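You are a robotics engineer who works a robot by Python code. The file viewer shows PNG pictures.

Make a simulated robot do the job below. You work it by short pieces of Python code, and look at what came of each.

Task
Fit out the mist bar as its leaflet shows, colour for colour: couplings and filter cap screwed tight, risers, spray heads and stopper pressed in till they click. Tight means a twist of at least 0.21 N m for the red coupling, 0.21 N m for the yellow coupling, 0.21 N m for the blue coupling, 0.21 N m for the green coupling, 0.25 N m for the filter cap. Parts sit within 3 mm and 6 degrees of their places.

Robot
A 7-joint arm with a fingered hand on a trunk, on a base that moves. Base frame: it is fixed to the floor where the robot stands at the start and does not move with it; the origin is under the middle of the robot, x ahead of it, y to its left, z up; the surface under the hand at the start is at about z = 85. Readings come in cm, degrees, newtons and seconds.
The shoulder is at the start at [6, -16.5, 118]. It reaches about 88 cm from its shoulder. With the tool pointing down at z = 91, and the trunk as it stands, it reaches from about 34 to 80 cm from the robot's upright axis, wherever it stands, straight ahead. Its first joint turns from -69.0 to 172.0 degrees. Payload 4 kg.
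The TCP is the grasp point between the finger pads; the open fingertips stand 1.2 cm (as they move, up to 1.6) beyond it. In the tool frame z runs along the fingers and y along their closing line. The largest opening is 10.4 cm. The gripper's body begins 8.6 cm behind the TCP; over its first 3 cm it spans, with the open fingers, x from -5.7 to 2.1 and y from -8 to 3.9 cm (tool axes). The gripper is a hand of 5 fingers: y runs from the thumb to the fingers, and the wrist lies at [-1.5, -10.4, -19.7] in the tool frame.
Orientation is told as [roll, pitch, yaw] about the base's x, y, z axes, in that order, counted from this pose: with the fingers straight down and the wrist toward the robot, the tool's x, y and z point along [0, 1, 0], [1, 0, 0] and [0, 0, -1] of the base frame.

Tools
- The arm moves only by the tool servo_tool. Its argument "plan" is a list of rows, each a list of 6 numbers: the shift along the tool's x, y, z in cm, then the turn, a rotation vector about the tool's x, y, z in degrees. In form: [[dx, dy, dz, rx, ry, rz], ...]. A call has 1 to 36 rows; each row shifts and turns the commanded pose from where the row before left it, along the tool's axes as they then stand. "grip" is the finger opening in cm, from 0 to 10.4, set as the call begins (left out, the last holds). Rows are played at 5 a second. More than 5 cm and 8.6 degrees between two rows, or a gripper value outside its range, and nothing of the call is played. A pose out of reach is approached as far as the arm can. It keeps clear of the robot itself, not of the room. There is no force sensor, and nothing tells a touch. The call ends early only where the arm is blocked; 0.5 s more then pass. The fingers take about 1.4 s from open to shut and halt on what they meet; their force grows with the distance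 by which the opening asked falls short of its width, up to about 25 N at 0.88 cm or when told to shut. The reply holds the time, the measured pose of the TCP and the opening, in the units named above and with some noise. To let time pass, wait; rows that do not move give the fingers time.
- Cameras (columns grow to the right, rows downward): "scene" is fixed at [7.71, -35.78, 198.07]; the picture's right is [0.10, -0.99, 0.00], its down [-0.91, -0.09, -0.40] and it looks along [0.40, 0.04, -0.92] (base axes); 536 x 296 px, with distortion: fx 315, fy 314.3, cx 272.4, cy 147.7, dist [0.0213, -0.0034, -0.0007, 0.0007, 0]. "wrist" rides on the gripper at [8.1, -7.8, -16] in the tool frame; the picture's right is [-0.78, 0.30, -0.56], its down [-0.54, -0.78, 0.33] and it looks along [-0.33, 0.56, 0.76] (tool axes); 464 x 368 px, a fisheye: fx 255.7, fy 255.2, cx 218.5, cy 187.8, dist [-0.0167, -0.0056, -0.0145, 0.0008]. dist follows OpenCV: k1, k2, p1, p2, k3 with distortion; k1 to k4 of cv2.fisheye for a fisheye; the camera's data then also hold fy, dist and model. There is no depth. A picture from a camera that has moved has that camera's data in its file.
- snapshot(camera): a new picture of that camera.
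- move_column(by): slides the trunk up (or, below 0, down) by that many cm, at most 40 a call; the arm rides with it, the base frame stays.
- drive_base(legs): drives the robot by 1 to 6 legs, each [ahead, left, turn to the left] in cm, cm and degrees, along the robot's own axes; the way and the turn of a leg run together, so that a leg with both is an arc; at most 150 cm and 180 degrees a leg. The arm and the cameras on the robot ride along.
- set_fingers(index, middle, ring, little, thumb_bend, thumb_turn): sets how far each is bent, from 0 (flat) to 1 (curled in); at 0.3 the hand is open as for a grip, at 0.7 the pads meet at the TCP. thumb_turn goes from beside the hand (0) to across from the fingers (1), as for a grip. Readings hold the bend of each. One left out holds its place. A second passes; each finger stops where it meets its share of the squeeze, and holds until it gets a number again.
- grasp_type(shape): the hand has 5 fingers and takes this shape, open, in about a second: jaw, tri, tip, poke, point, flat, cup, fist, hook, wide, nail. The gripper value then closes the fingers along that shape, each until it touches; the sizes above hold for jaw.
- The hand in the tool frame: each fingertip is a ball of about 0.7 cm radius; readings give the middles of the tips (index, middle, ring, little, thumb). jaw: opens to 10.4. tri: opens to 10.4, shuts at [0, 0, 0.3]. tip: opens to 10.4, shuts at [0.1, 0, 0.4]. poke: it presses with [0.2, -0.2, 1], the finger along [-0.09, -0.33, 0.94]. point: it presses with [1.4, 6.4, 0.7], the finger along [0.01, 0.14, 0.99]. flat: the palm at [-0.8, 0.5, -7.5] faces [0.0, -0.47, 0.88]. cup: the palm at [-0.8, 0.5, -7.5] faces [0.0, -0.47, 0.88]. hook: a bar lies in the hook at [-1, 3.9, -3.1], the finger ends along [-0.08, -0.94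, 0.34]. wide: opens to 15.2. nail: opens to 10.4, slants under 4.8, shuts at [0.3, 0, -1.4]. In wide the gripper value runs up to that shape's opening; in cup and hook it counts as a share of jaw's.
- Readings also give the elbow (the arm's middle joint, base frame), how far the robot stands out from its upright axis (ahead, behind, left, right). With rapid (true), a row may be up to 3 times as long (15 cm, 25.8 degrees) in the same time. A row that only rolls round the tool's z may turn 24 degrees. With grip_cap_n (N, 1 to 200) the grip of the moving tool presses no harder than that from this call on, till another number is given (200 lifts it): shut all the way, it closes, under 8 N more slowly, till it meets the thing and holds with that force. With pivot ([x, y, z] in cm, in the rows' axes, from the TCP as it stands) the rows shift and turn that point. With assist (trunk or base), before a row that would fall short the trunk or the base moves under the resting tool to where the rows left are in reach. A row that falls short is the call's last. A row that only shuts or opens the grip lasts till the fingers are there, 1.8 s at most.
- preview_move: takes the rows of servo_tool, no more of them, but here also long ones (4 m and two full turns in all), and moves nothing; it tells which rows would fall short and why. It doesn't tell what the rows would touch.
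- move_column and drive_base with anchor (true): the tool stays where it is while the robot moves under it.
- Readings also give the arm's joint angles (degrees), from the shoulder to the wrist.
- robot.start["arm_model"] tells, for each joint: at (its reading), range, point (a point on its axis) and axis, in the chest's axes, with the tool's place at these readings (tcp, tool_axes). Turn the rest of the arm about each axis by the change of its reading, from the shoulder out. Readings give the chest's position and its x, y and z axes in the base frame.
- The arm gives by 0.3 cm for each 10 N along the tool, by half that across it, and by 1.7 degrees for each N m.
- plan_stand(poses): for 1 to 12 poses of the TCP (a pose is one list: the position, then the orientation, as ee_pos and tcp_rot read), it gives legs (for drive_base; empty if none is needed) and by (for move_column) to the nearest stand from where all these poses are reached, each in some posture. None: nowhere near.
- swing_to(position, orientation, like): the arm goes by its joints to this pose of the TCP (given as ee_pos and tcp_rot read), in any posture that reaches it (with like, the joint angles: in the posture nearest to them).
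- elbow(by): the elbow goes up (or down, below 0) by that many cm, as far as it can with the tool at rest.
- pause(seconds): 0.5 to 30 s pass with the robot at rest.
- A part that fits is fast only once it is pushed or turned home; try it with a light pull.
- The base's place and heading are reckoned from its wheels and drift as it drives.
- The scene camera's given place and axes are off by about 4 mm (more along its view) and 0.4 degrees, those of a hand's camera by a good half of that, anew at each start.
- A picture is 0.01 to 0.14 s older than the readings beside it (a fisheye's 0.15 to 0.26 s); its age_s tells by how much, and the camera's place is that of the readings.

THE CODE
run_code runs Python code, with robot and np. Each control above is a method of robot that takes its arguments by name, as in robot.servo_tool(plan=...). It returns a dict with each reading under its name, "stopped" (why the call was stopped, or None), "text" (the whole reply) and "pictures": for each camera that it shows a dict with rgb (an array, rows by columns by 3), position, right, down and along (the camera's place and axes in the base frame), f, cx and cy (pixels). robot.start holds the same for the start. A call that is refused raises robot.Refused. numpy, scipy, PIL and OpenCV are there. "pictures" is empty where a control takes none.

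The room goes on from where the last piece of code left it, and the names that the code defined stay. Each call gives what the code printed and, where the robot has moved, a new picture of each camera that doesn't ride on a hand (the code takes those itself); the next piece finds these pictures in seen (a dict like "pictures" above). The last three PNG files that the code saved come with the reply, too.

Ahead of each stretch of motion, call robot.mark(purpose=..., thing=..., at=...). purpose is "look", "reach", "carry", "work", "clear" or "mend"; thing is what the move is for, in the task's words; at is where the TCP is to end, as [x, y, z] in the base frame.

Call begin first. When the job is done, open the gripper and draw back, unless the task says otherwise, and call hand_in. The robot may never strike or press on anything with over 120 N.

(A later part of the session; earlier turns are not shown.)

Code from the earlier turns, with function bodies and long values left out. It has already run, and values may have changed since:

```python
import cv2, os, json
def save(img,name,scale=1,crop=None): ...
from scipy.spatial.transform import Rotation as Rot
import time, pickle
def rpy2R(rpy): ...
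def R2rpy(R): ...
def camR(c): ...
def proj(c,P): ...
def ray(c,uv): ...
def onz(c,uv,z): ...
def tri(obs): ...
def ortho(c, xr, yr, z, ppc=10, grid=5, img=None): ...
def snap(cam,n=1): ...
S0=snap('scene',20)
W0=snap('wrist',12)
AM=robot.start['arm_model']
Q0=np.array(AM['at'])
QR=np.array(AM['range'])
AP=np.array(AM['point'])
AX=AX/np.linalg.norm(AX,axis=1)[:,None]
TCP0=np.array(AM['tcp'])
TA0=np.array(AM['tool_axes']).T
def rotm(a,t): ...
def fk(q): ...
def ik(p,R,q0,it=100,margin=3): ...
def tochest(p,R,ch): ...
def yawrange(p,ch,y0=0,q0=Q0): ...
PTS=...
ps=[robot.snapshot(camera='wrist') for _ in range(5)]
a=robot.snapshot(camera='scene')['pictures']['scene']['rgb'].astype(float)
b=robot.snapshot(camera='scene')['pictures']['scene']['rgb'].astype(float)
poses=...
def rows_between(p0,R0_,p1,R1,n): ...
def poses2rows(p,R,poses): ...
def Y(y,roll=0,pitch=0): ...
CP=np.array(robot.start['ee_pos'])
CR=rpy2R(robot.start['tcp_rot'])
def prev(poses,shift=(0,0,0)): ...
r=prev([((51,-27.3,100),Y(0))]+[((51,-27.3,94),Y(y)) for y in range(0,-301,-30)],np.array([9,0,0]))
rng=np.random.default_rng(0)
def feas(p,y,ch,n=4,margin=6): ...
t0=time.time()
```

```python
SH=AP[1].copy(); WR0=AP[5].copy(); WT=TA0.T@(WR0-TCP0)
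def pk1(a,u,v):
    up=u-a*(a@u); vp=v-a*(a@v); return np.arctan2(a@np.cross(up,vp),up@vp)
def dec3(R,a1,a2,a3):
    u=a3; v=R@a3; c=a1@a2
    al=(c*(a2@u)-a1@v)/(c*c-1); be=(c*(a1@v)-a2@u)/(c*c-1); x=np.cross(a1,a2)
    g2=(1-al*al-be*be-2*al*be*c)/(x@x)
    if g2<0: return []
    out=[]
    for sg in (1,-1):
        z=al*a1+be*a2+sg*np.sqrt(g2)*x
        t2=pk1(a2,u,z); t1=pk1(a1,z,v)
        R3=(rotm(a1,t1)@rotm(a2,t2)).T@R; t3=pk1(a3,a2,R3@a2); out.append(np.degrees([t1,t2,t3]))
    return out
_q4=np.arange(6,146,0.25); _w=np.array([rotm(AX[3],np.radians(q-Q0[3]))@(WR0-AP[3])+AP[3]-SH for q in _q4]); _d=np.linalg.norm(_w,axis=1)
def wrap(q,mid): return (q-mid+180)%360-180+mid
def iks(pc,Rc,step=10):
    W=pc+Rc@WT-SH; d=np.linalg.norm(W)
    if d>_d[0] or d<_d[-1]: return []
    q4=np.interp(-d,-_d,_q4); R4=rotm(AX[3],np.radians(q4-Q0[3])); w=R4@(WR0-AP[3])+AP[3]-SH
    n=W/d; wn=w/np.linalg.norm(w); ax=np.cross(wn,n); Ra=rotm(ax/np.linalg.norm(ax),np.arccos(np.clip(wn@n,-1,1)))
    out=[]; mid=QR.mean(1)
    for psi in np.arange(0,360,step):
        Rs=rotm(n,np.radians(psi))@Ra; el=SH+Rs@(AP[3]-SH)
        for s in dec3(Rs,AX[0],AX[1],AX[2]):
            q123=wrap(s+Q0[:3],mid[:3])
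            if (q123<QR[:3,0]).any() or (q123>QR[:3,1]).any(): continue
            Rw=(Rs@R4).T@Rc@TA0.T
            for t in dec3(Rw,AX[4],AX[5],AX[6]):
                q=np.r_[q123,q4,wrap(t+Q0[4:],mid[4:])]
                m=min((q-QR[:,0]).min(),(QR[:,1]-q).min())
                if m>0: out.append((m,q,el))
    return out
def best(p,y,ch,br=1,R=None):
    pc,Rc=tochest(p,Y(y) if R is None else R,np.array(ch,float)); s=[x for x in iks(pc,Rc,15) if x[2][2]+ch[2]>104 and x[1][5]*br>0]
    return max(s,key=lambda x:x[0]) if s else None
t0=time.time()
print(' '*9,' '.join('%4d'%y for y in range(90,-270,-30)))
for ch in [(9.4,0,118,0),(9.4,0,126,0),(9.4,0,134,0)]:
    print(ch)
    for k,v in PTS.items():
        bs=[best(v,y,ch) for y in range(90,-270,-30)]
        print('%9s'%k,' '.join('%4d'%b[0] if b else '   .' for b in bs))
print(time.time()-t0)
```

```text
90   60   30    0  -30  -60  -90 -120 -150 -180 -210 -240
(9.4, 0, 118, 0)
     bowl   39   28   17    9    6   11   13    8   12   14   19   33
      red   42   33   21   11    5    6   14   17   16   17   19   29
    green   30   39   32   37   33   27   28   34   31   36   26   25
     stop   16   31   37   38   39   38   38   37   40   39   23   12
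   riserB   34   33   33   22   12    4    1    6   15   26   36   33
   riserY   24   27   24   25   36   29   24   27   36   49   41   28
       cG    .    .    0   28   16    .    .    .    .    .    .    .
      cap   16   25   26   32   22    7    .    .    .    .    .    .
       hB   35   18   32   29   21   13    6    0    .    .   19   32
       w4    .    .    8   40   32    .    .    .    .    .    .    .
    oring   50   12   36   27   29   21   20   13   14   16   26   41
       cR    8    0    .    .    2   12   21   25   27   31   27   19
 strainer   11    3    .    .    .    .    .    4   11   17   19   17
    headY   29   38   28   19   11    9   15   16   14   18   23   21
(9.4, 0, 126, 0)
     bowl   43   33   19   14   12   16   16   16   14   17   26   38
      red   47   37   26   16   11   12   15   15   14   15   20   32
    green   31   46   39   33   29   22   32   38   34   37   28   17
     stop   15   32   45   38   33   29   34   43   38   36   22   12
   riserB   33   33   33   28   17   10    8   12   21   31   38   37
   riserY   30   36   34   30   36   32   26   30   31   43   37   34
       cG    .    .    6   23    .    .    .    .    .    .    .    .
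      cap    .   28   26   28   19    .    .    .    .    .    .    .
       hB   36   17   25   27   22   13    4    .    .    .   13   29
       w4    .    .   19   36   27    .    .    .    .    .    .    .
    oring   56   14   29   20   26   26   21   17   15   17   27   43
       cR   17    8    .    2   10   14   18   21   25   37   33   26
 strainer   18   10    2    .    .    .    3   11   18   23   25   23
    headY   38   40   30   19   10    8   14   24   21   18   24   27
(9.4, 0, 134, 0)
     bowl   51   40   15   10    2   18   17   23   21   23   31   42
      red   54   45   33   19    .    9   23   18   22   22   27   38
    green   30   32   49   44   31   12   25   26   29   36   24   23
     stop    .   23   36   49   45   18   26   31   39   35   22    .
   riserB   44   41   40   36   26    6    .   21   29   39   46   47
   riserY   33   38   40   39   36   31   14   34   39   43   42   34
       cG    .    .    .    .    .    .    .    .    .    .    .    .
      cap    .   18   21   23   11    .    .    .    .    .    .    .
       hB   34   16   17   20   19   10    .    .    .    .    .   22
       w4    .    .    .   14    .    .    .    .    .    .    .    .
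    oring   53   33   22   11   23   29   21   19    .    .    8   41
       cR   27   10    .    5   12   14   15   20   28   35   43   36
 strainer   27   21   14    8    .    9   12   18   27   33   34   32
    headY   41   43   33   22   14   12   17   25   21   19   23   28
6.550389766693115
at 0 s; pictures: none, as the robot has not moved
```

```python
print(' '*9,' '.join('%4d'%y for y in range(90,-270,-30)))
for ch in [(0.4,0,118,0),(0.4,0,126,0),(6.4,0,118,0),(6.4,0,124,0),(6.4,5,122,0),(8,6,122,-10)]:
    print(ch)
    for k,v in PTS.items():
        bs=[best(v,y,ch) for y in range(90,-270,-30)]
        print('%9s'%k,' '.join('%4d'%b[0] if b else '   .' for b in bs))
```

```text
90   60   30    0  -30  -60  -90 -120 -150 -180 -210 -240
(0.4, 0, 118, 0)
     bowl   44   36   11   25   23   25   13   15   10   10   17   25
      red   36   46   31   25   20   22   15   10   11   13   19   21
    green   13   40   45   35   36   36   39   33   31   31   17    9
     stop    .   23   48   39   39   39   40   36   40   29    8    .
   riserB   35   32   33   23   13    7    8   15   26   27   35   33
   riserY   22   32   28   34   39   30   28   30   39   44   31   23
       cG    .    .    .    .    .    .    .    .    .    .    .    .
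      cap    .    .    7   14    .    .    .    .    .    .    .    .
       hB   29   11   36   29   20    7    .    .    .    .    .    .
       w4    .    .    .    .    .    .    .    .    .    .    .    .
    oring   46   25   23   35   36   25   18    .    .    .    .    .
       cR   24   15    9    8   14   19   18   19   20   30   36   37
 strainer   26   16    6    .    .    1   11   15   16   21   26   33
    headY   28   41   33   24   24   24   23   16   13   22   11   16
(0.4, 0, 126, 0)
     bowl   46   41   11   25   19   23   19   17   16   16   23   31
      red   43   52   25   29   18   22   23   14   18   17   21   27
    green   21   38   50   43   40   28   37   25   31   30   17   13
     stop    .   19   39   46   34   33   42   30   39   29    .    .
   riserB   42   36   30   27   19   10   14   21   31   37   34   38
   riserY   28   38   33   38   37   33   31   33   39   39   30   27
       cG    .    .    .    .    .    .    .    .    .    .    .    .
      cap    .    .    .    .    .    .    .    .    .    .    .    .
       hB   25   14   33   25   17    2    .    .    .    .    .    .
       w4    .    .    .    .    .    .    .    .    .    .    .    .
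    oring   37   33   24   29   32   30   19    .    .    .    .    .
       cR   31   23    6    9   19   19   20   20   25   30   41   43
 strainer   31   22   13    6    2    9   13   16   21   25   28   39
    headY   28   48   35   25   23   23   26   20   15   21   18   17
(6.4, 0, 118, 0)
     bowl   39   32   10   14   12   16   13   12   15   17   18   31
      red   39   37   26   15   10   11   19   12   14   11   17   22
    green   28   41   36   34   35   29   31   35   30   35   22   19
     stop    7   30   40   35   38   37   36   38   40   35   18    7
   riserB   32   31   33   22   12    4    3    9   19   29   36   31
   riserY   24   28   23   27   37   29   25   24   38   46   38   27
       cG    .    .    9   20    .    .    .    .    .    .    .    .
      cap    .   28   17   28   18    .    .    .    .    .    .    .
       hB   36    4   34   29   22   12    3    .    .    .    7   28
       w4    .    .   17   29   21    .    .    .    .    .    .    .
    oring   53   18   31   30   31   22   19   14    7    6   18   36
       cR   14    5    .    .    6   15   19   22   28   28   33   24
 strainer   16    7    .    .    .    .    0    9   15   15   24   22
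    headY   29   40   31   23   15   14   20   16   13   19   19   20
(6.4, 0, 124, 0)
     bowl   45   37   22   17   15   20   19   12   15   18   21   36
      red   45   40   29   19   13   15   12   14   10   12   17   28
    green   19   46   41   34   32   27   34   37   31   36   24   17
     stop   11   28   46   38   32   33   38   43   39   37   20    7
   riserB   33   32   34   26   16    8    7   13   22   33   34   35
   riserY   28   35   30   30   39   31   27   31   35   45   34   31
       cG    .    .    .    .    .    .    .    .    .    .    .    .
      cap    .   24   15   26   14    .    .    .    .    .    .    .
       hB   36    5   30   27   22   12    0    .    .    .    .   25
       w4    .    .    .   23    .    .    .    .    .    .    .    .
    oring   55   18   32   25   29   25   23   14    7    .   20   38
       cR   19   11    0    5   11   17   21   24   25   32   37   29
 strainer   20   12    3    .    .    .    5   13   16   22   28   26
    headY   36   43   32   22   14   13   19   23   17   19   23   26
(6.4, 5, 122, 0)
     bowl   46   42   27   20   17   20   18   10   15   17   21   28
      red   36   48   35   24   18   18   19   15   10   17   21   21
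    green   12   33   44   36   34   35   38   40   37   34   18    8
     stop    .    .   38   41   37   36   40   44   47   31    .    .
   riserB   35   34   34   35   24   16   14   19   29   34   34   33
   riserY   14   23   35   31   42   41   37   34   37   44   33   20
       cG    .    .   15   26    .    .    .    .    .    .    .    .
      cap    .   33   13   33   25    .    .    .    .    .    .    .
       hB   42    .   30   29   27   19   10    3    .    .   18   34
       w4    .    .    .   22   21    .    .    .    .    .    .    .
    oring   52   23   30   27   29   26   23   14   11    8   19   35
       cR   17    8    1    0    4   13   20   23   24   29   34   27
 strainer   24   16    7    .    .    .    3   10   10   14   23   29
    headY   31   39   37   31   22   19   24   22   19   23   20   20
(8, 6, 122, -10)
     bowl   42   44   20   23   19   23   19   14   17   16   22   27
      red   36   50   37   27   20   20   17   13   13   15   17   22
    green   11   26   50   45   33   38   38   24   30   31   15    4
     stop    .    .   34   51   36   45   43   28   40   28    .    .
   riserB   38   38   30   31   24   17   15   21   31   29   33   33
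   riserY   13   23   40   38   41   39   38   35   37   41   31   16
       cG    .    .    .   11    .    .    .    .    .    .    .    .
      cap    .   20    7   23   13    .    .    .    .    .    .    .
       hB   33    8   32   26   20   11    2    .    .    .    .   22
       w4    .    .    .   11    .    .    .    .    .    .    .    .
    oring   49   27   29   28   30   27   23   13    8    .   13   32
       cR   20   10    3    1    6   14   21   23   26   27   36   29
 strainer   27   18    9    0    .    .    5   10   16   20   22   32
    headY   26   40   41   26   24   22   26   20   14   18   18   18
at 0 s; pictures: none, as the robot has not moved
```

```python
robot.mark(purpose='reach',thing='orange seal ring of the filter',at=[65,-5.5,88])
r=robot.drive_base(legs=[[6,5,0]]); print(r['text'])
W1=snap('wrist',6); print(W1['position'])
save(W1['rgb'],'w.png',2.5)
save(ortho(W1,(40,95),(-35,25),85,16),'o1.png')
```

```text
t: 1.7
ee_pos: [68.42, 9.26, 121.56]
tcp_rot: [0.1, 0.2, 0.1]
width: 10.38
shape: jaw
bend: [0.3, 0.3, 0.3, 0.3, 0.3, 0.97]
fingertips: [[0.64, 5.82, 0.3], [-1.1, 5.9, 0.41], [-2.78, 5.92, -0.06], [-4.33, 5.68, -1.92], [-0.02, -5.84, 0.22]]
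joint angles: [111.6, 15.1, -81.0, 75.0, -105.7, 90.7, -121.4]
elbow: [42.84, -18.48, 130.69]
trunk travel left (down, up): [-67.5, 23.5]
robot x, y, heading: [5.88, 5.07, 0.3]
stands out: [70.0, 24.0, 24.0, 30.8]
chest position: [6.39, 4.74, 118.0]
chest axes: [[1.0, 0.0028, -0.003], [-0.0028, 1.0, 0.0014], [0.003, -0.0014, 1.0]]
[ 60.79  17.36 137.61]
at 2 s; pictures: scene, w.png, o1.png
```

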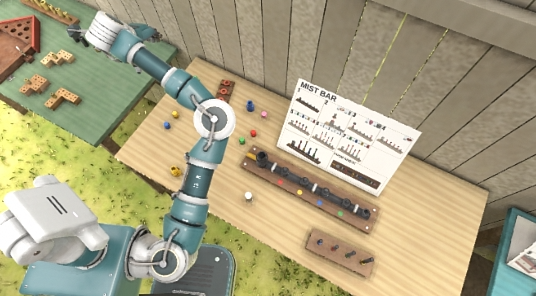

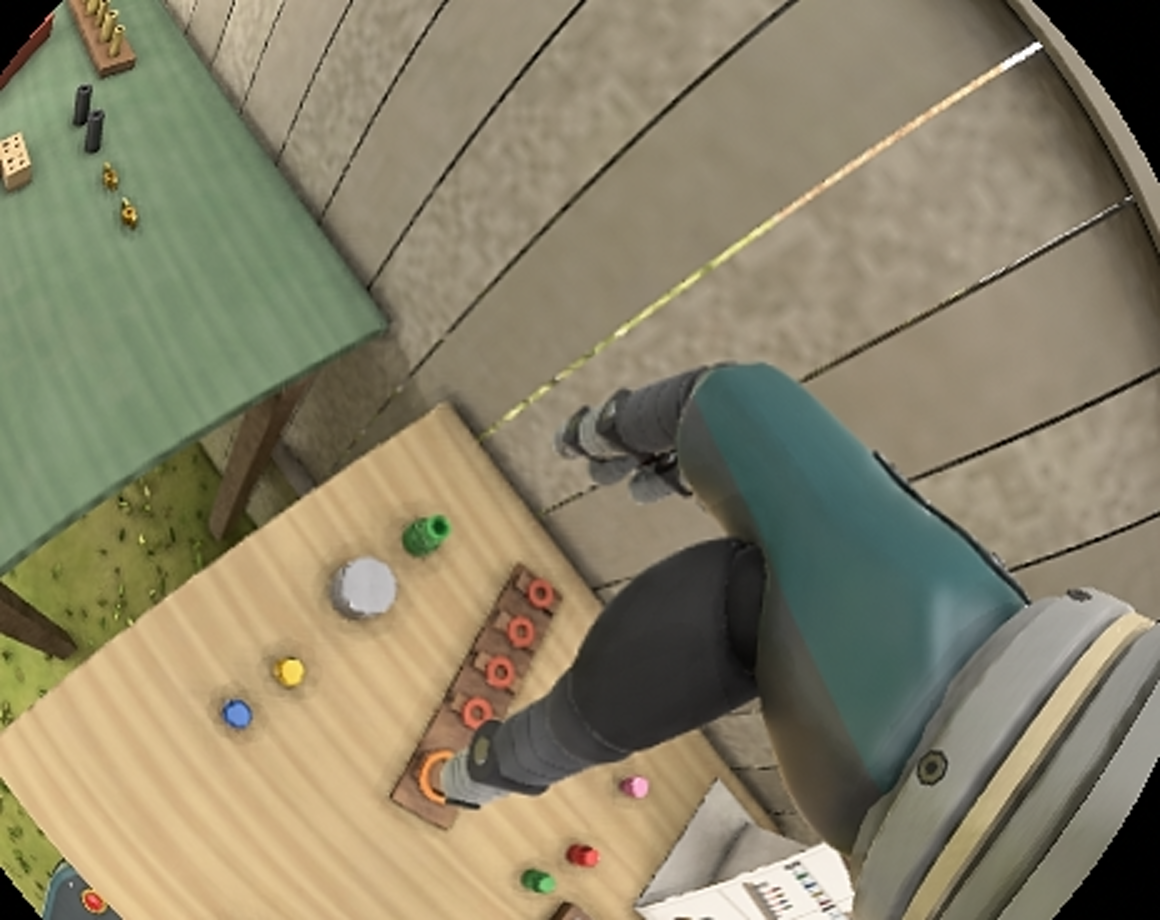

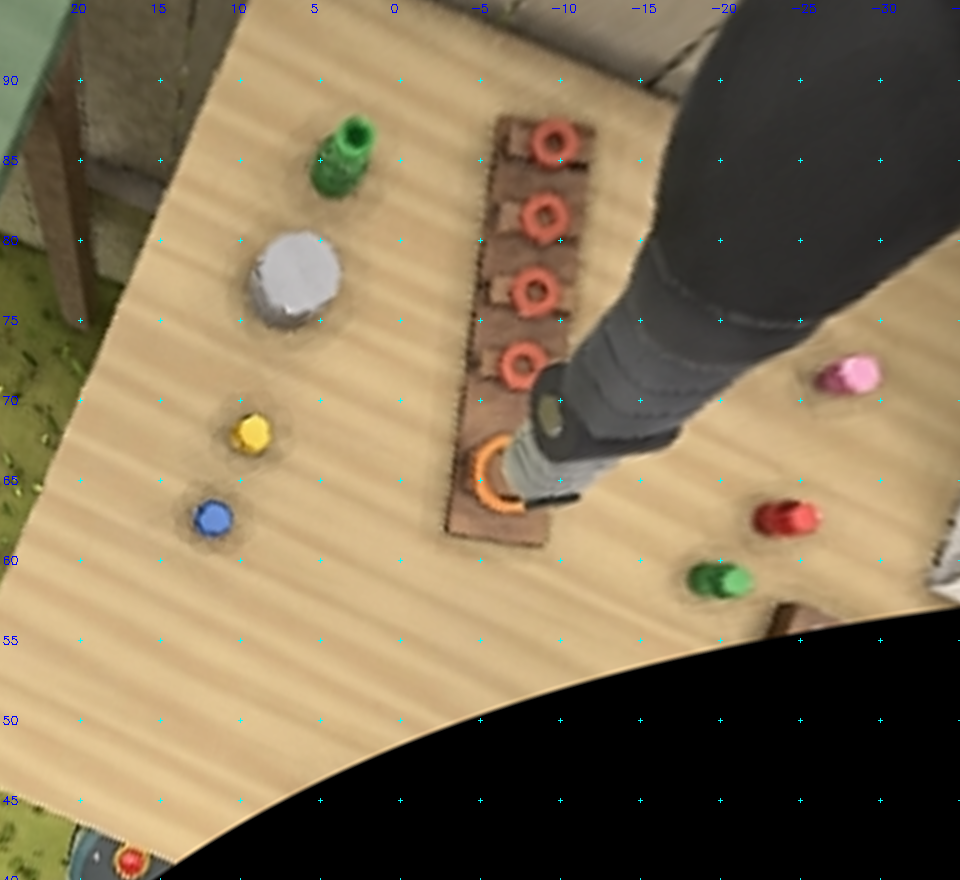

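```python
print(W0['along'],W0['right'],W1['along'],W1['right'])
LOG=[]; VIEWS={'S0':S0,'W0':W0,'W1':W1}
CP=np.array(r['ee_pos']); CR=rpy2R([0.1,0.1,0.15])
def brief(r):
    return 't %.1f pos %s rot %s w %.2f stopped %s'%(r['t'],r['ee_pos'],r['tcp_rot'],r['width'],r['stopped'])
def rec(r,show=True):
    global LAST
    LAST=r; e=np.array(r['ee_pos'])-CP; a=np.degrees(Rot.from_matrix(rpy2R(r['tcp_rot'])@CR.T).as_rotvec())
    LOG.append(dict(r={k:v for k,v in r.items() if k not in('pictures','text')},CP=CP.copy(),CR=CR.copy()))
    if show: print(brief(r),'| meas-cmd',np.round(e,2),np.round(a,2))
    return r
def play(poses,grip=None,show=True,**kw):
    global CP,CR
    rows=poses2rows(CP,CR,poses)
    if grip is not None: kw['grip']=float(grip)
    r=robot.servo_tool(plan=rows,**kw)
    CP=np.array(poses[-1][0],float); CR=poses[-1][1]
    rec(r,show)
    if r['stopped']: print(r['text'])
    return r
def path(wps,v=3.6,w=7.5,rad=4.0,ease=True,vend=None):
    # wps: (position, rpy-yaw or [roll,pitch,yaw]); rounded corners, eased start and end
    y0=R2rpy(CR); P=[CP.copy()]; A=[y0]
    for p,a in wps:
        a=np.array([0,0,a],float) if np.isscalar(a) else np.array(a,float)
        P.append(np.array(p,float)); A.append(a)
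    A[0]=A[0].copy(); A[0][2]=wrap(A[0][2],YAW[0])
    X=np.c_[np.array(P),np.array(A)]
    sc=np.r_[np.ones(3)/v,np.ones(3)/w]
    pts=[X[0]]
    for i in range(1,len(X)-1):
        a,b,c=X[i-1],X[i],X[i+1]
        la=np.linalg.norm((b-a)[:3]); lc=np.linalg.norm((c-b)[:3])
        fa=min(0.5,rad/max(la,1e-6)); fc=min(0.5,rad/max(lc,1e-6))
        s=b+(a-b)*fa; e=b+(c-b)*fc
        for t in np.linspace(0,1,12): pts.append((1-t)**2*s+2*t*(1-t)*b+t*t*e)
    pts.append(X[-1]); pts=np.array(pts)
    d=np.diff(pts,axis=0)*sc; seg=np.maximum(np.linalg.norm(d[:,:3],axis=1),np.linalg.norm(d[:,3:],axis=1))+1e-9
    s=np.r_[0,np.cumsum(seg)]; L=s[-1]
    n=max(1,int(np.ceil(L+(1.2 if ease and L>0.6 else 0))))
    wt=np.ones(n)
    if ease and n>=3:
        wt[0]=0.55; wt[-1]=0.4
        if n>=5: wt[-2]=0.85
    u=np.cumsum(wt)/wt.sum()*L
    Z=np.array([np.interp(u,s,pts[:,k]) for k in range(6)]).T
    return [(z[:3],rpy2R(z[3:])) for z in Z],X[-1][5]
YAW=[0.0]
def check(wps,**kw):
    ps,_=path(wps,**kw); r=robot.preview_move(plan=poses2rows(CP,CR,ps)); print(len(ps),'rows:',r['text'].split('fingertips at')[0]); return r['every row is in reach'] if 'every row is in reach' in r else False
def go(wps,grip=None,v=3.6,w=7.5,rad=4.0,ease=True,show=True,**kw):
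    ps,y=path(wps,v,w,rad,ease)
    pv=robot.preview_move(plan=poses2rows(CP,CR,ps))
    if not pv['text'].startswith('every row is in reach'): raise RuntimeError(pv['text'])
    r=play(ps,grip,show,**kw); YAW[0]=y; return r
def look(name,n=5):
    c=snap('wrist',n); c['ee']=np.array(LAST['ee_pos']); c['rot']=np.array(LAST['tcp_rot']); c['CP']=CP.copy(); c['CR']=CR.copy(); c['tips']=np.array(LAST['fingertips']); VIEWS[name]=c; return c
r=rec(robot.grasp_type(shape='tri')); print(r['fingertips'],r['bend'])
r=go([((65,-5,99),-6)],grip=7.0); print(r['fingertips'],r['bend'],r['joint angles'],r['chest position'])
c=look('W2'); save(c['rgb'],'w.png',2.5)
save(ortho(c,(55,90),(-20,15),87,28),'o1.png')
```

```text
[ 0.5556 -0.3329 -0.7619] [ 0.2962 -0.777   0.5555] [ 0.555  -0.3314 -0.763 ] [ 0.2994 -0.7762  0.5549]
t 2.6 pos [68.47, 9.28, 121.55] rot [0.1, 0.2, 0.1] w 10.20 stopped None | meas-cmd [ 0.05  0.02 -0.01] [-0.    0.1  -0.05]
[[0.88, 5.72, 0.33], [-0.9, 5.95, 0.37], [-2.54, -0.76, -5.0], [-3.74, -0.91, -5.6], [-0.05, -6.03, 0.16]] [0.31, 0.3, 0.92, 0.93, 0.3, 0.97]
t 5.5 pos [65.04, -4.75, 99.17] rot [0.2, 0.0, -5.8] w 7.09 stopped None | meas-cmd [0.04 0.25 0.17] [ 0.2  -0.02  0.2 ]
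[[0.91, 4.22, 0.42], [-0.71, 4.18, 0.42], [-2.46, -0.71, -5.53], [-3.69, -0.85, -6.27], [-0.02, -4.37, 0.34]] [0.43, 0.43, 0.95, 0.96, 0.42, 0.99] [92.4, 42.7, -91.4, 106.9, -123.7, 77.9, -105.8] [6.36, 4.61, 117.95]
at 6 s; pictures: scene, w.png, o1.png
```

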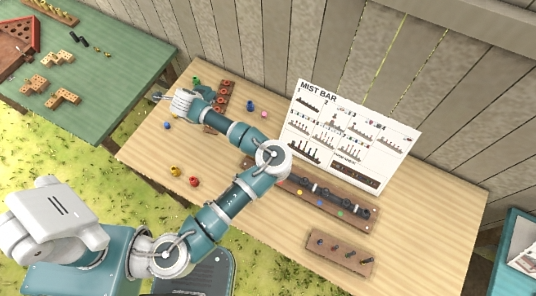

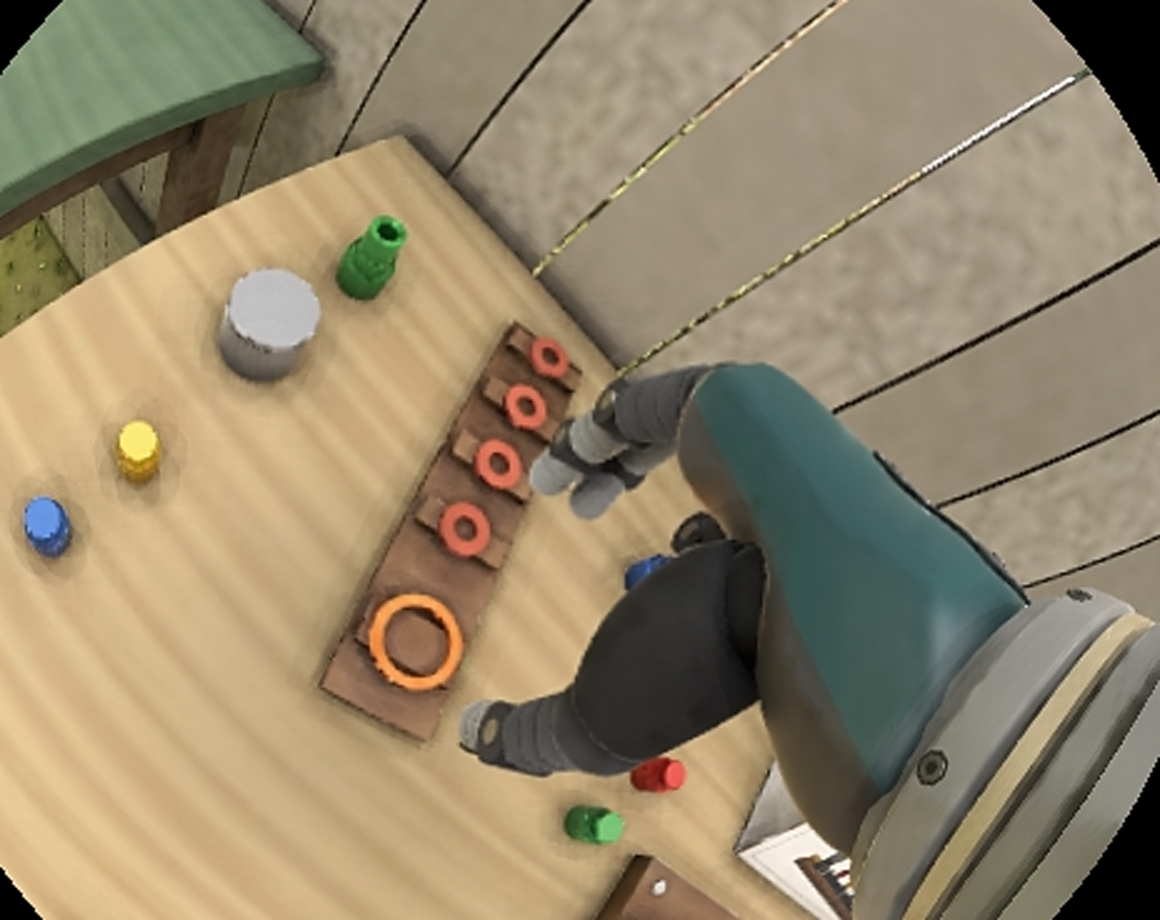

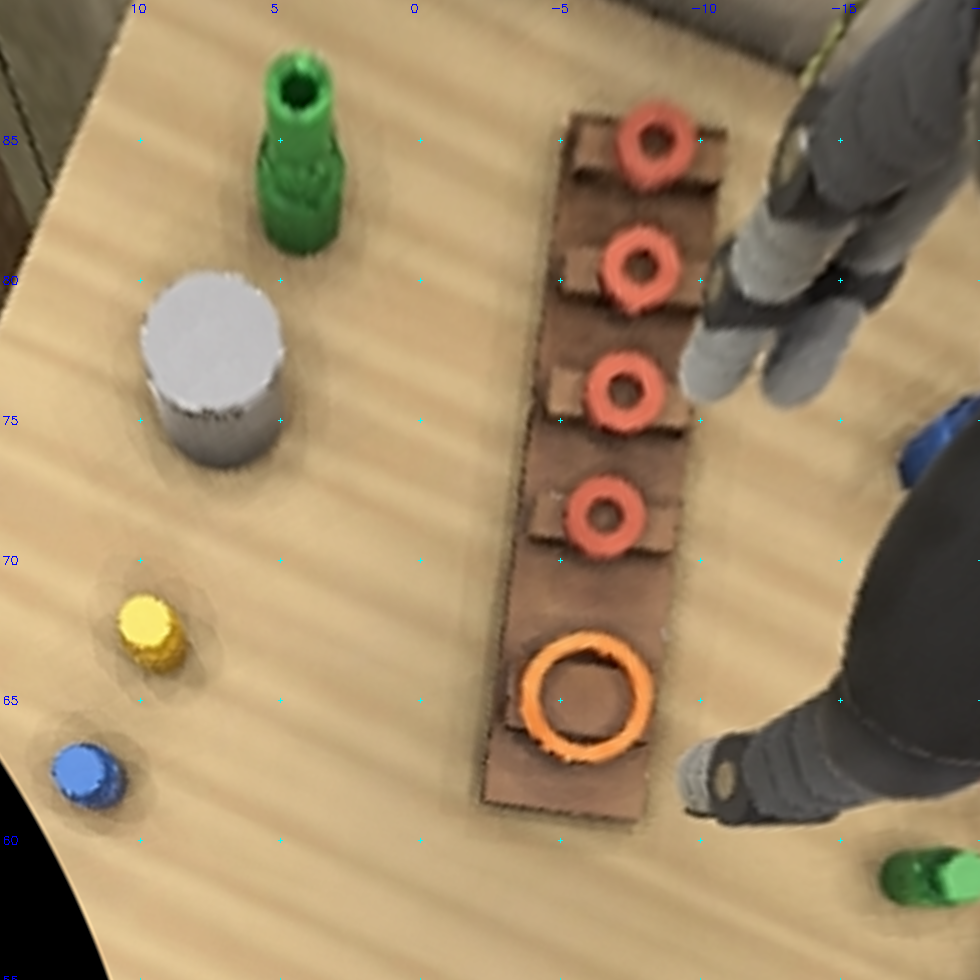

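```python
from scipy.optimize import least_squares
from scipy.ndimage import map_coordinates
def zoom(c,P,half=3.0,size=600,up=(0,0,1)):
    # virtual pinhole looking at P, world vertical up
    P=np.array(P,float); d=P-c['position']; D=np.linalg.norm(d); d/=D
    rt=np.cross(d,up); rt/=np.linalg.norm(rt); dn=np.cross(d,rt)
    g=(np.arange(size)+0.5-size/2)/(size/2)*half
    G=P+g[None,:,None]*rt+g[:,None,None]*dn
    uv=proj(c,G).astype(np.float32)
    o=cv2.remap(c['rgb'],uv[...,0],uv[...,1],cv2.INTER_CUBIC)
    def f(Q):
        Q=np.asarray(Q,float)-c['position']; k=D/(Q@d)
        return np.stack([(Q@rt)*k,(Q@dn)*k],-1)/half*size/2+size/2-0.5
    def inv(px):
        px=np.asarray(px,float); a=(px+0.5-size/2)/(size/2)*half
        return proj(c,P+a[...,0,None]*rt+a[...,1,None]*dn)
    return np.ascontiguousarray(o),f,inv
def circ(p,r,n=60,ax=None):
    t=np.linspace(0,2*np.pi,n,endpoint=False); C=np.stack([r*np.cos(t),r*np.sin(t),0*t],-1)
    if ax is not None: C=C@ax.T
    return np.array(p,float)+C
def draw(o,f,pts,col=(0,255,255),r=1):
    for u in f(pts): cv2.circle(o,(int(round(u[0]*16)),int(round(u[1]*16))),r*16,col,-1,cv2.LINE_AA,4)
def tile(ims,ncol=3):
    while len(ims)%ncol: ims=ims+[np.zeros_like(ims[0])]
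    return np.vstack([np.hstack(ims[i:i+ncol]) for i in range(0,len(ims),ncol)])
def blob(c,P,rad,fn,thr):
    # centroid of the filled outline of a coloured thing
    o,f,inv=zoom(c,P,rad,200); m=(fn(o.astype(float))>thr).astype(np.uint8)
    cs,_=cv2.findContours(m,cv2.RETR_EXTERNAL,cv2.CHAIN_APPROX_NONE)
    cs=[k for k in cs if len(k)>20]
    k=min(cs,key=lambda k:np.linalg.norm(k.reshape(-1,2).mean(0)-100)-np.sqrt(cv2.contourArea(k)))
    (cx,cy),ax,an=cv2.fitEllipse(k)
    return inv(np.array([cx,cy])),np.array(ax)/200*2*rad
red=lambda o:(o[...,0]-o[...,2])/(o.sum(-1)+1)
redg=lambda o:(o[...,0]-o[...,1])/(o.sum(-1)+1)
RINGS={'o':(65.1,-5.9,87),'w1':(71.6,-6.6,87),'w2':(76,-7.3,87),'w3':(80.4,-7.9,87),'w4':(84.9,-8.4,87)}
for k,P in RINGS.items():
    obs=[]
    for v in ['W0','W2']+(['W1'] if k in('w2','w3','w4') else []):
        uv,ax=blob(VIEWS[v],P,3.2 if k=='o' else 2.1,red if k=='o' else redg,0.27 if k=='o' else 0.2); obs.append((VIEWS[v],uv))
    X,res=tri(obs); print(k,np.round(X,2),res,np.round(ax,2))
save(tile([zoom(c,(65.1,-5.9,87),4.5)[0],zoom(c,(74,-7,87),5)[0],zoom(c,(82.5,-8,87),5)[0],zoom(c,(82,4,88),4)[0],zoom(c,(76,7,87),4)[0],zoom(c,(58.5,-18.5,87),3)[0]]),'z.png')
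```

```text
o [65.78 -6.83 84.04] [array([0.03, 0.01]), array([-0.04, -0.  ])] [4.66 4.97]
w1 [72.42 -7.23 84.87] [array([-0.33, -0.12]), array([0.56, 0.16])] [2.79 3.43]
w2 [76.28 -7.57 86.41] [array([0.13, 0.4 ]), array([ 0.43, -0.34]), array([-0.41, -0.22])] [2.59 3.09]
w3 [80.82 -8.13 86.34] [array([-0.02,  0.42]), array([ 0.88, -0.22]), array([-0.55, -0.33])] [2.66 3.05]
w4 [85.14 -8.71 86.44] [array([0.1 , 0.43]), array([ 0.6 , -0.22]), array([-0.51, -0.33])] [2.61 3.26]
at 6 s; pictures: z.png
```

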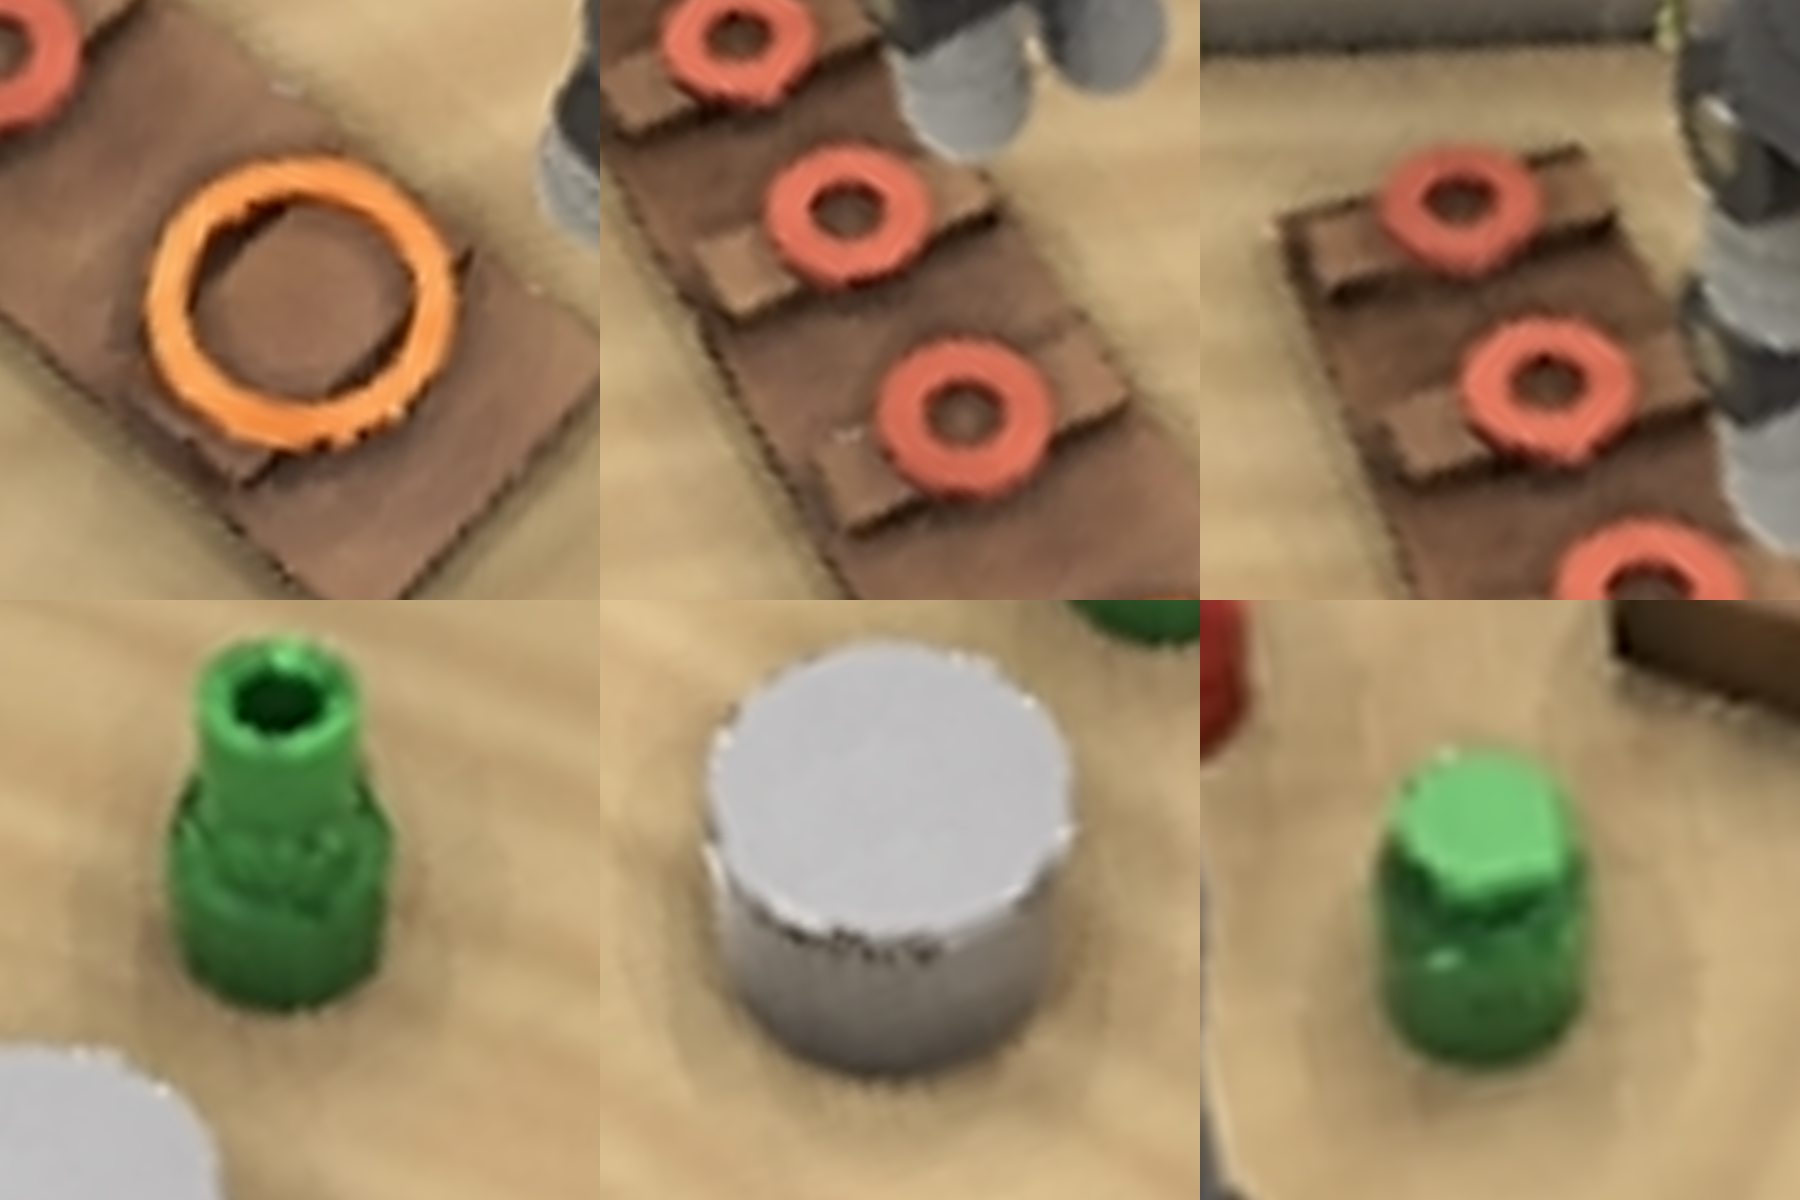

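```python
W0['ee']=np.array(robot.start['ee_pos']); W0['rot']=np.array(robot.start['tcp_rot']); W0['tips']=np.array(robot.start['fingertips'])
W1['ee']=np.array([68.42,9.26,121.56]); W1['rot']=np.array([0.1,0.2,0.1]); W1['tips']=W0['tips']
for v in ['W0','W1','W2']:
    c=VIEWS[v]; R=rpy2R(c['rot']); print(v,np.round(R.T@(c['position']-c['ee']),2),np.round((camR(c)@R).ravel(),3))
MP=np.array([8.1,-7.8,-16.0]); 
MR=Rot.from_matrix([camR(VIEWS[v])@rpy2R(VIEWS[v]['rot']) for v in ['W0','W1','W2']]).mean().as_matrix()
def toolcam(c,mp=None,mr=None):
    d=dict(c); mr=MR if mr is None else mr
    d['position']=MP.copy() if mp is None else mp; d['right'],d['down'],d['along']=mr; return d
def ball(c,P,r=0.7,n=30):
    d=np.array(P)-c['position']; d/=np.linalg.norm(d); a=np.cross(d,[0,0,1.]); a/=np.linalg.norm(a); b=np.cross(d,a)
    return circ(P,r,n,np.array([a,b,d]).T)
ims=[]
for v in ['W0','W2']:
    tc=toolcam(VIEWS[v])
    for ctr in (tc['tips'][:2].mean(0),tc['tips'][4]):
        o,f,_=zoom(tc,ctr+[0,0,-0.5],2.6,600,up=(0,0,-1))
        for t in tc['tips']: draw(o,f,ball(tc,t))
        ims.append(o)
save(tile(ims,2),'z.png')
a=ortho(W1,(50,92),(-25,22),85,16,0); b=ortho(VIEWS['W2'],(50,92),(-25,22),85,16,0)
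save(np.hstack([a,b]),'o1.png')
```

```text
W0 [  7.96  -7.59 -15.93] [-0.777  0.296 -0.556 -0.534 -0.778  0.331 -0.335  0.554  0.762]
W1 [  8.14  -7.67 -16.01] [-0.776  0.296 -0.557 -0.536 -0.776  0.333 -0.334  0.557  0.76 ]
W2 [  7.97  -7.74 -15.84] [-0.776  0.296 -0.557 -0.535 -0.777  0.332 -0.335  0.555  0.762]
at 6 s; pictures: z.png, o1.png
```

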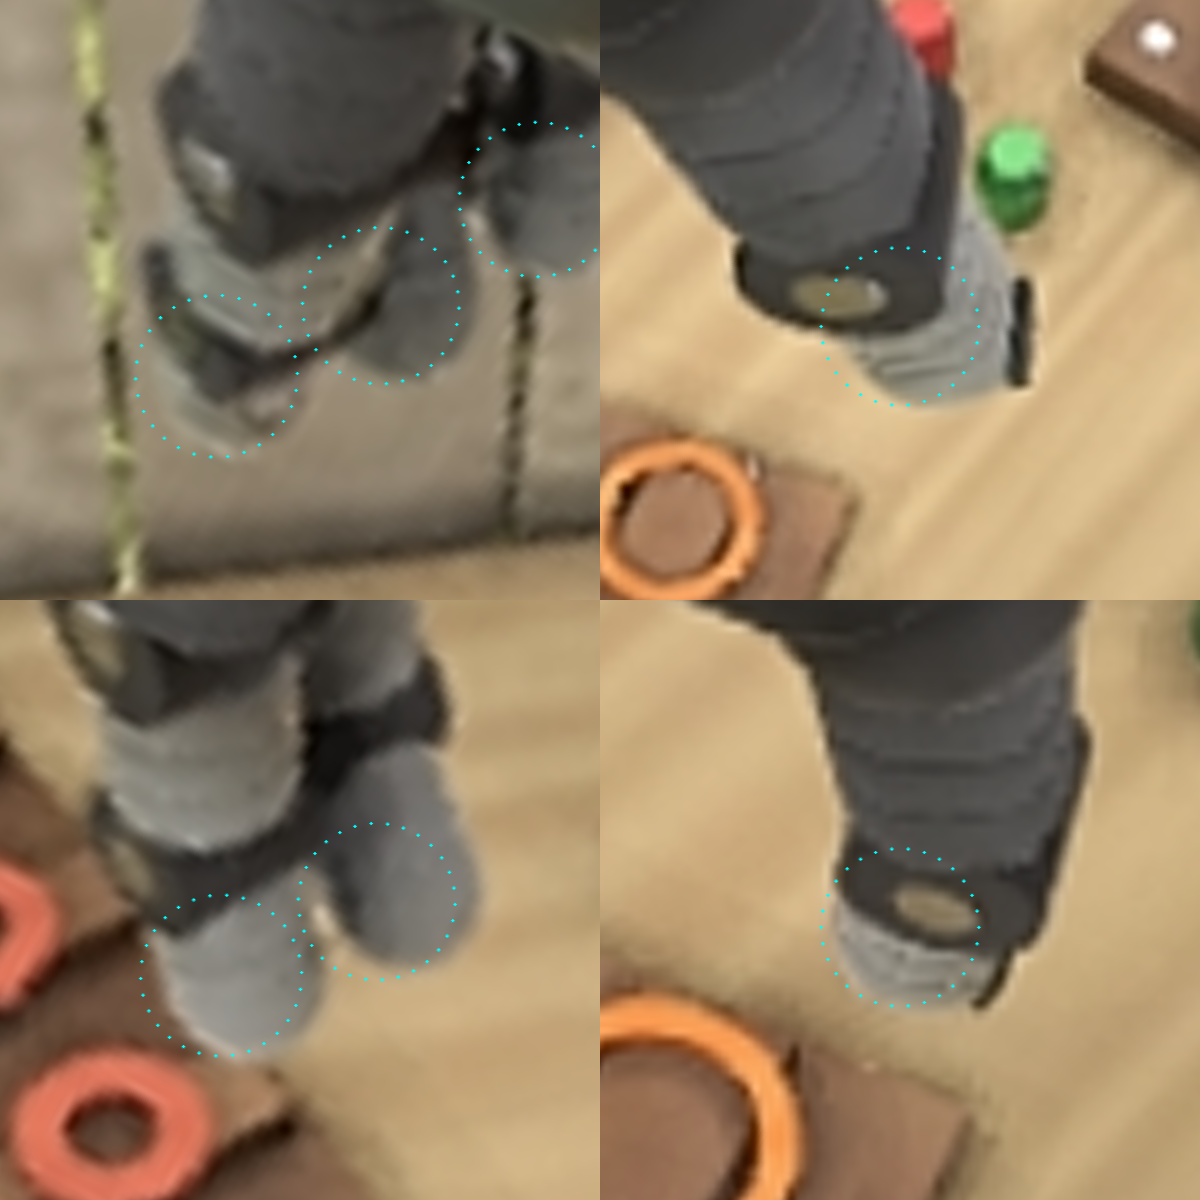

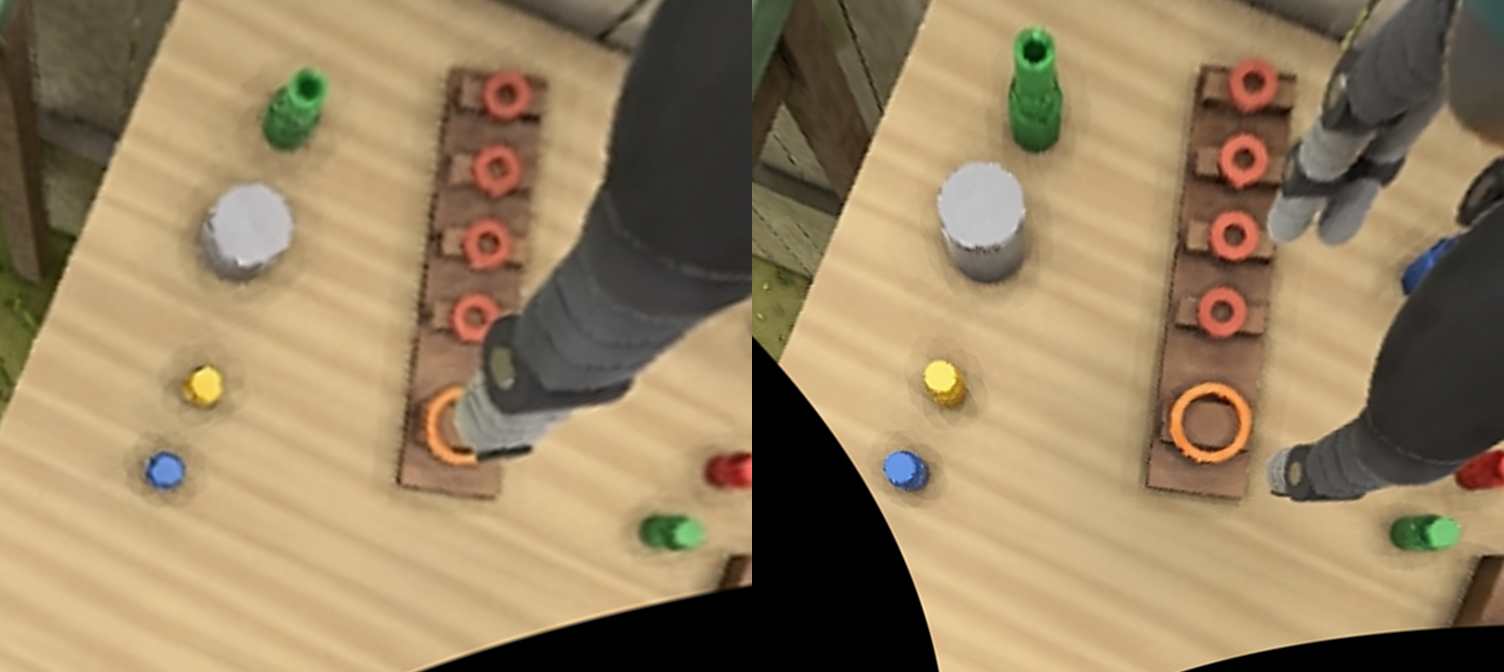

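```python
def samp(img,uv):
    return np.stack([map_coordinates(img[...,k],[uv[...,1],uv[...,0]],order=3,mode='nearest',prefilter=False) for k in range(3)],-1)
def spl(c):
    if '_s' not in c:
        from scipy.ndimage import spline_filter
        c['_s']=np.stack([spline_filter(c['rgb'][...,k].astype(float),3) for k in range(3)],-1)
    return c['_s']
def fitc(c,P,r,wv=(1,1,1),sign=1,srch=2.5,arc=None,fixr=False,n=48,ax=None,it=3,fn=None):
    # edge of a level circle; sign=+1: the inside has more of wv than the outside; 0: any edge
    P=np.array(P,float); img=spl(c); ax=np.eye(3) if ax is None else ax
    t=np.linspace(0,2*np.pi,n,endpoint=False); U=np.stack([np.cos(t),np.sin(t),0*t],-1)@ax.T
    if arc is not None:
        d=c['position']-P; d=ax.T@d; a0=np.arctan2(d[1],d[0]); rel=np.degrees((t-a0+np.pi)%(2*np.pi)-np.pi)
        m=np.zeros(n,bool)
        for lo,hi in arc: m|=((rel-lo)%360)<=(hi-lo)
        U=U[m]
    for k in range(it):
        sr=srch if k==0 else max(1.2,srch*0.6)
        uv=proj(c,P+r*U); T=proj(c,P+r*U+0.01*np.cross(ax[:,2],U))-uv; N=np.c_[T[:,1],-T[:,0]]; N/=np.linalg.norm(N,axis=1)[:,None]
        out=proj(c,P+(r+0.01)*U)-uv; N*=np.sign((N*out).sum(1))[:,None]
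        s=np.arange(-sr-0.5,sr+0.51,0.1); pr=samp(img,uv[:,None,:]+s[None,:,None]*N[:,None,:])
        if fn is not None: val=fn(pr); g=(val[:,:-10]-val[:,10:])*sign
        elif sign==0: g=np.linalg.norm(pr[:,:-10]-pr[:,10:],axis=-1)
        else: val=pr@np.array(wv,float); g=(val[:,:-10]-val[:,10:])*sign
        j=g.argmax(1); gm=g.max(1); E=uv+s[5:-5][j][:,None]*N
        ok=(j>0)&(j<g.shape[1]-1)&(gm>0.25*np.median(gm))
        def res(x):
            Q=P+ax[:,0]*x[0]+ax[:,1]*x[1]; rr=r if fixr else r+x[2]
            return np.r_[((proj(c,Q+rr*U[ok])-E[ok])*N[ok]).sum(1),1e-3*x[2]]
        o=least_squares(res,np.zeros(3),loss='soft_l1',f_scale=0.25)
        P=P+ax[:,0]*o.x[0]+ax[:,1]*o.x[1]; r=r if fixr else r+o.x[2]
    return dict(P=P,r=r,uv=proj(c,P),rms=float(np.median(np.abs(o.fun))*1.5),E=E[ok],n=int(ok.sum()))
def showfit(c,F,half=None,size=300,label=''):
    o,f,_=zoom(c,F['P'],half or F['r']*1.8,size); draw(o,f,circ(F['P'],F['r'],36)); draw(o,f,F['P'][None],(255,0,255),2)
    cv2.putText(o,label,(3,14),0,0.5,(255,255,255),1); return o
S1=dict(seen['scene']); S1=snap('scene',8); VIEWS['S1']=S1
LM={'o':((65.2,-6.0,86.6),2.3,red),'w1':((71.8,-6.8,86.5),1.42,redg),'w2':((76.25,-7.5,86.5),1.42,redg),'w3':((80.7,-8.05,86.5),1.42,redg),'w4':((85.1,-8.65,86.5),1.42,redg),
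    'hY':((67.6,9.6,88),0.85,lambda o:o[...,0]+o[...,1]-o[...,2]),'hB':((62.3,11.7,88),0.85,lambda o:o[...,2]*2-o[...,0]),'cap':((76.5,7.2,89),2.35,lambda o:o[...,2]),
    'cGh':((83.2,4.2,90.3),0.6,lambda o:-o[...,1])}
ims=[]
for k,(P,r_,fn) in LM.items():
    for v in ['W0','W1','W2','S0','S1']:
        c=VIEWS[v]; o,f,_=zoom(c,P,3.2,200); draw(o,f,circ(P,r_,24)); cv2.putText(o,k+' '+v,(3,14),0,0.5,(255,255,255),1); ims.append(o)
save(np.hstack([np.vstack(ims[i:i+5]) for i in range(0,len(ims),5)]),'z.png')
```

```text
at 6 s; pictures: z.png
```

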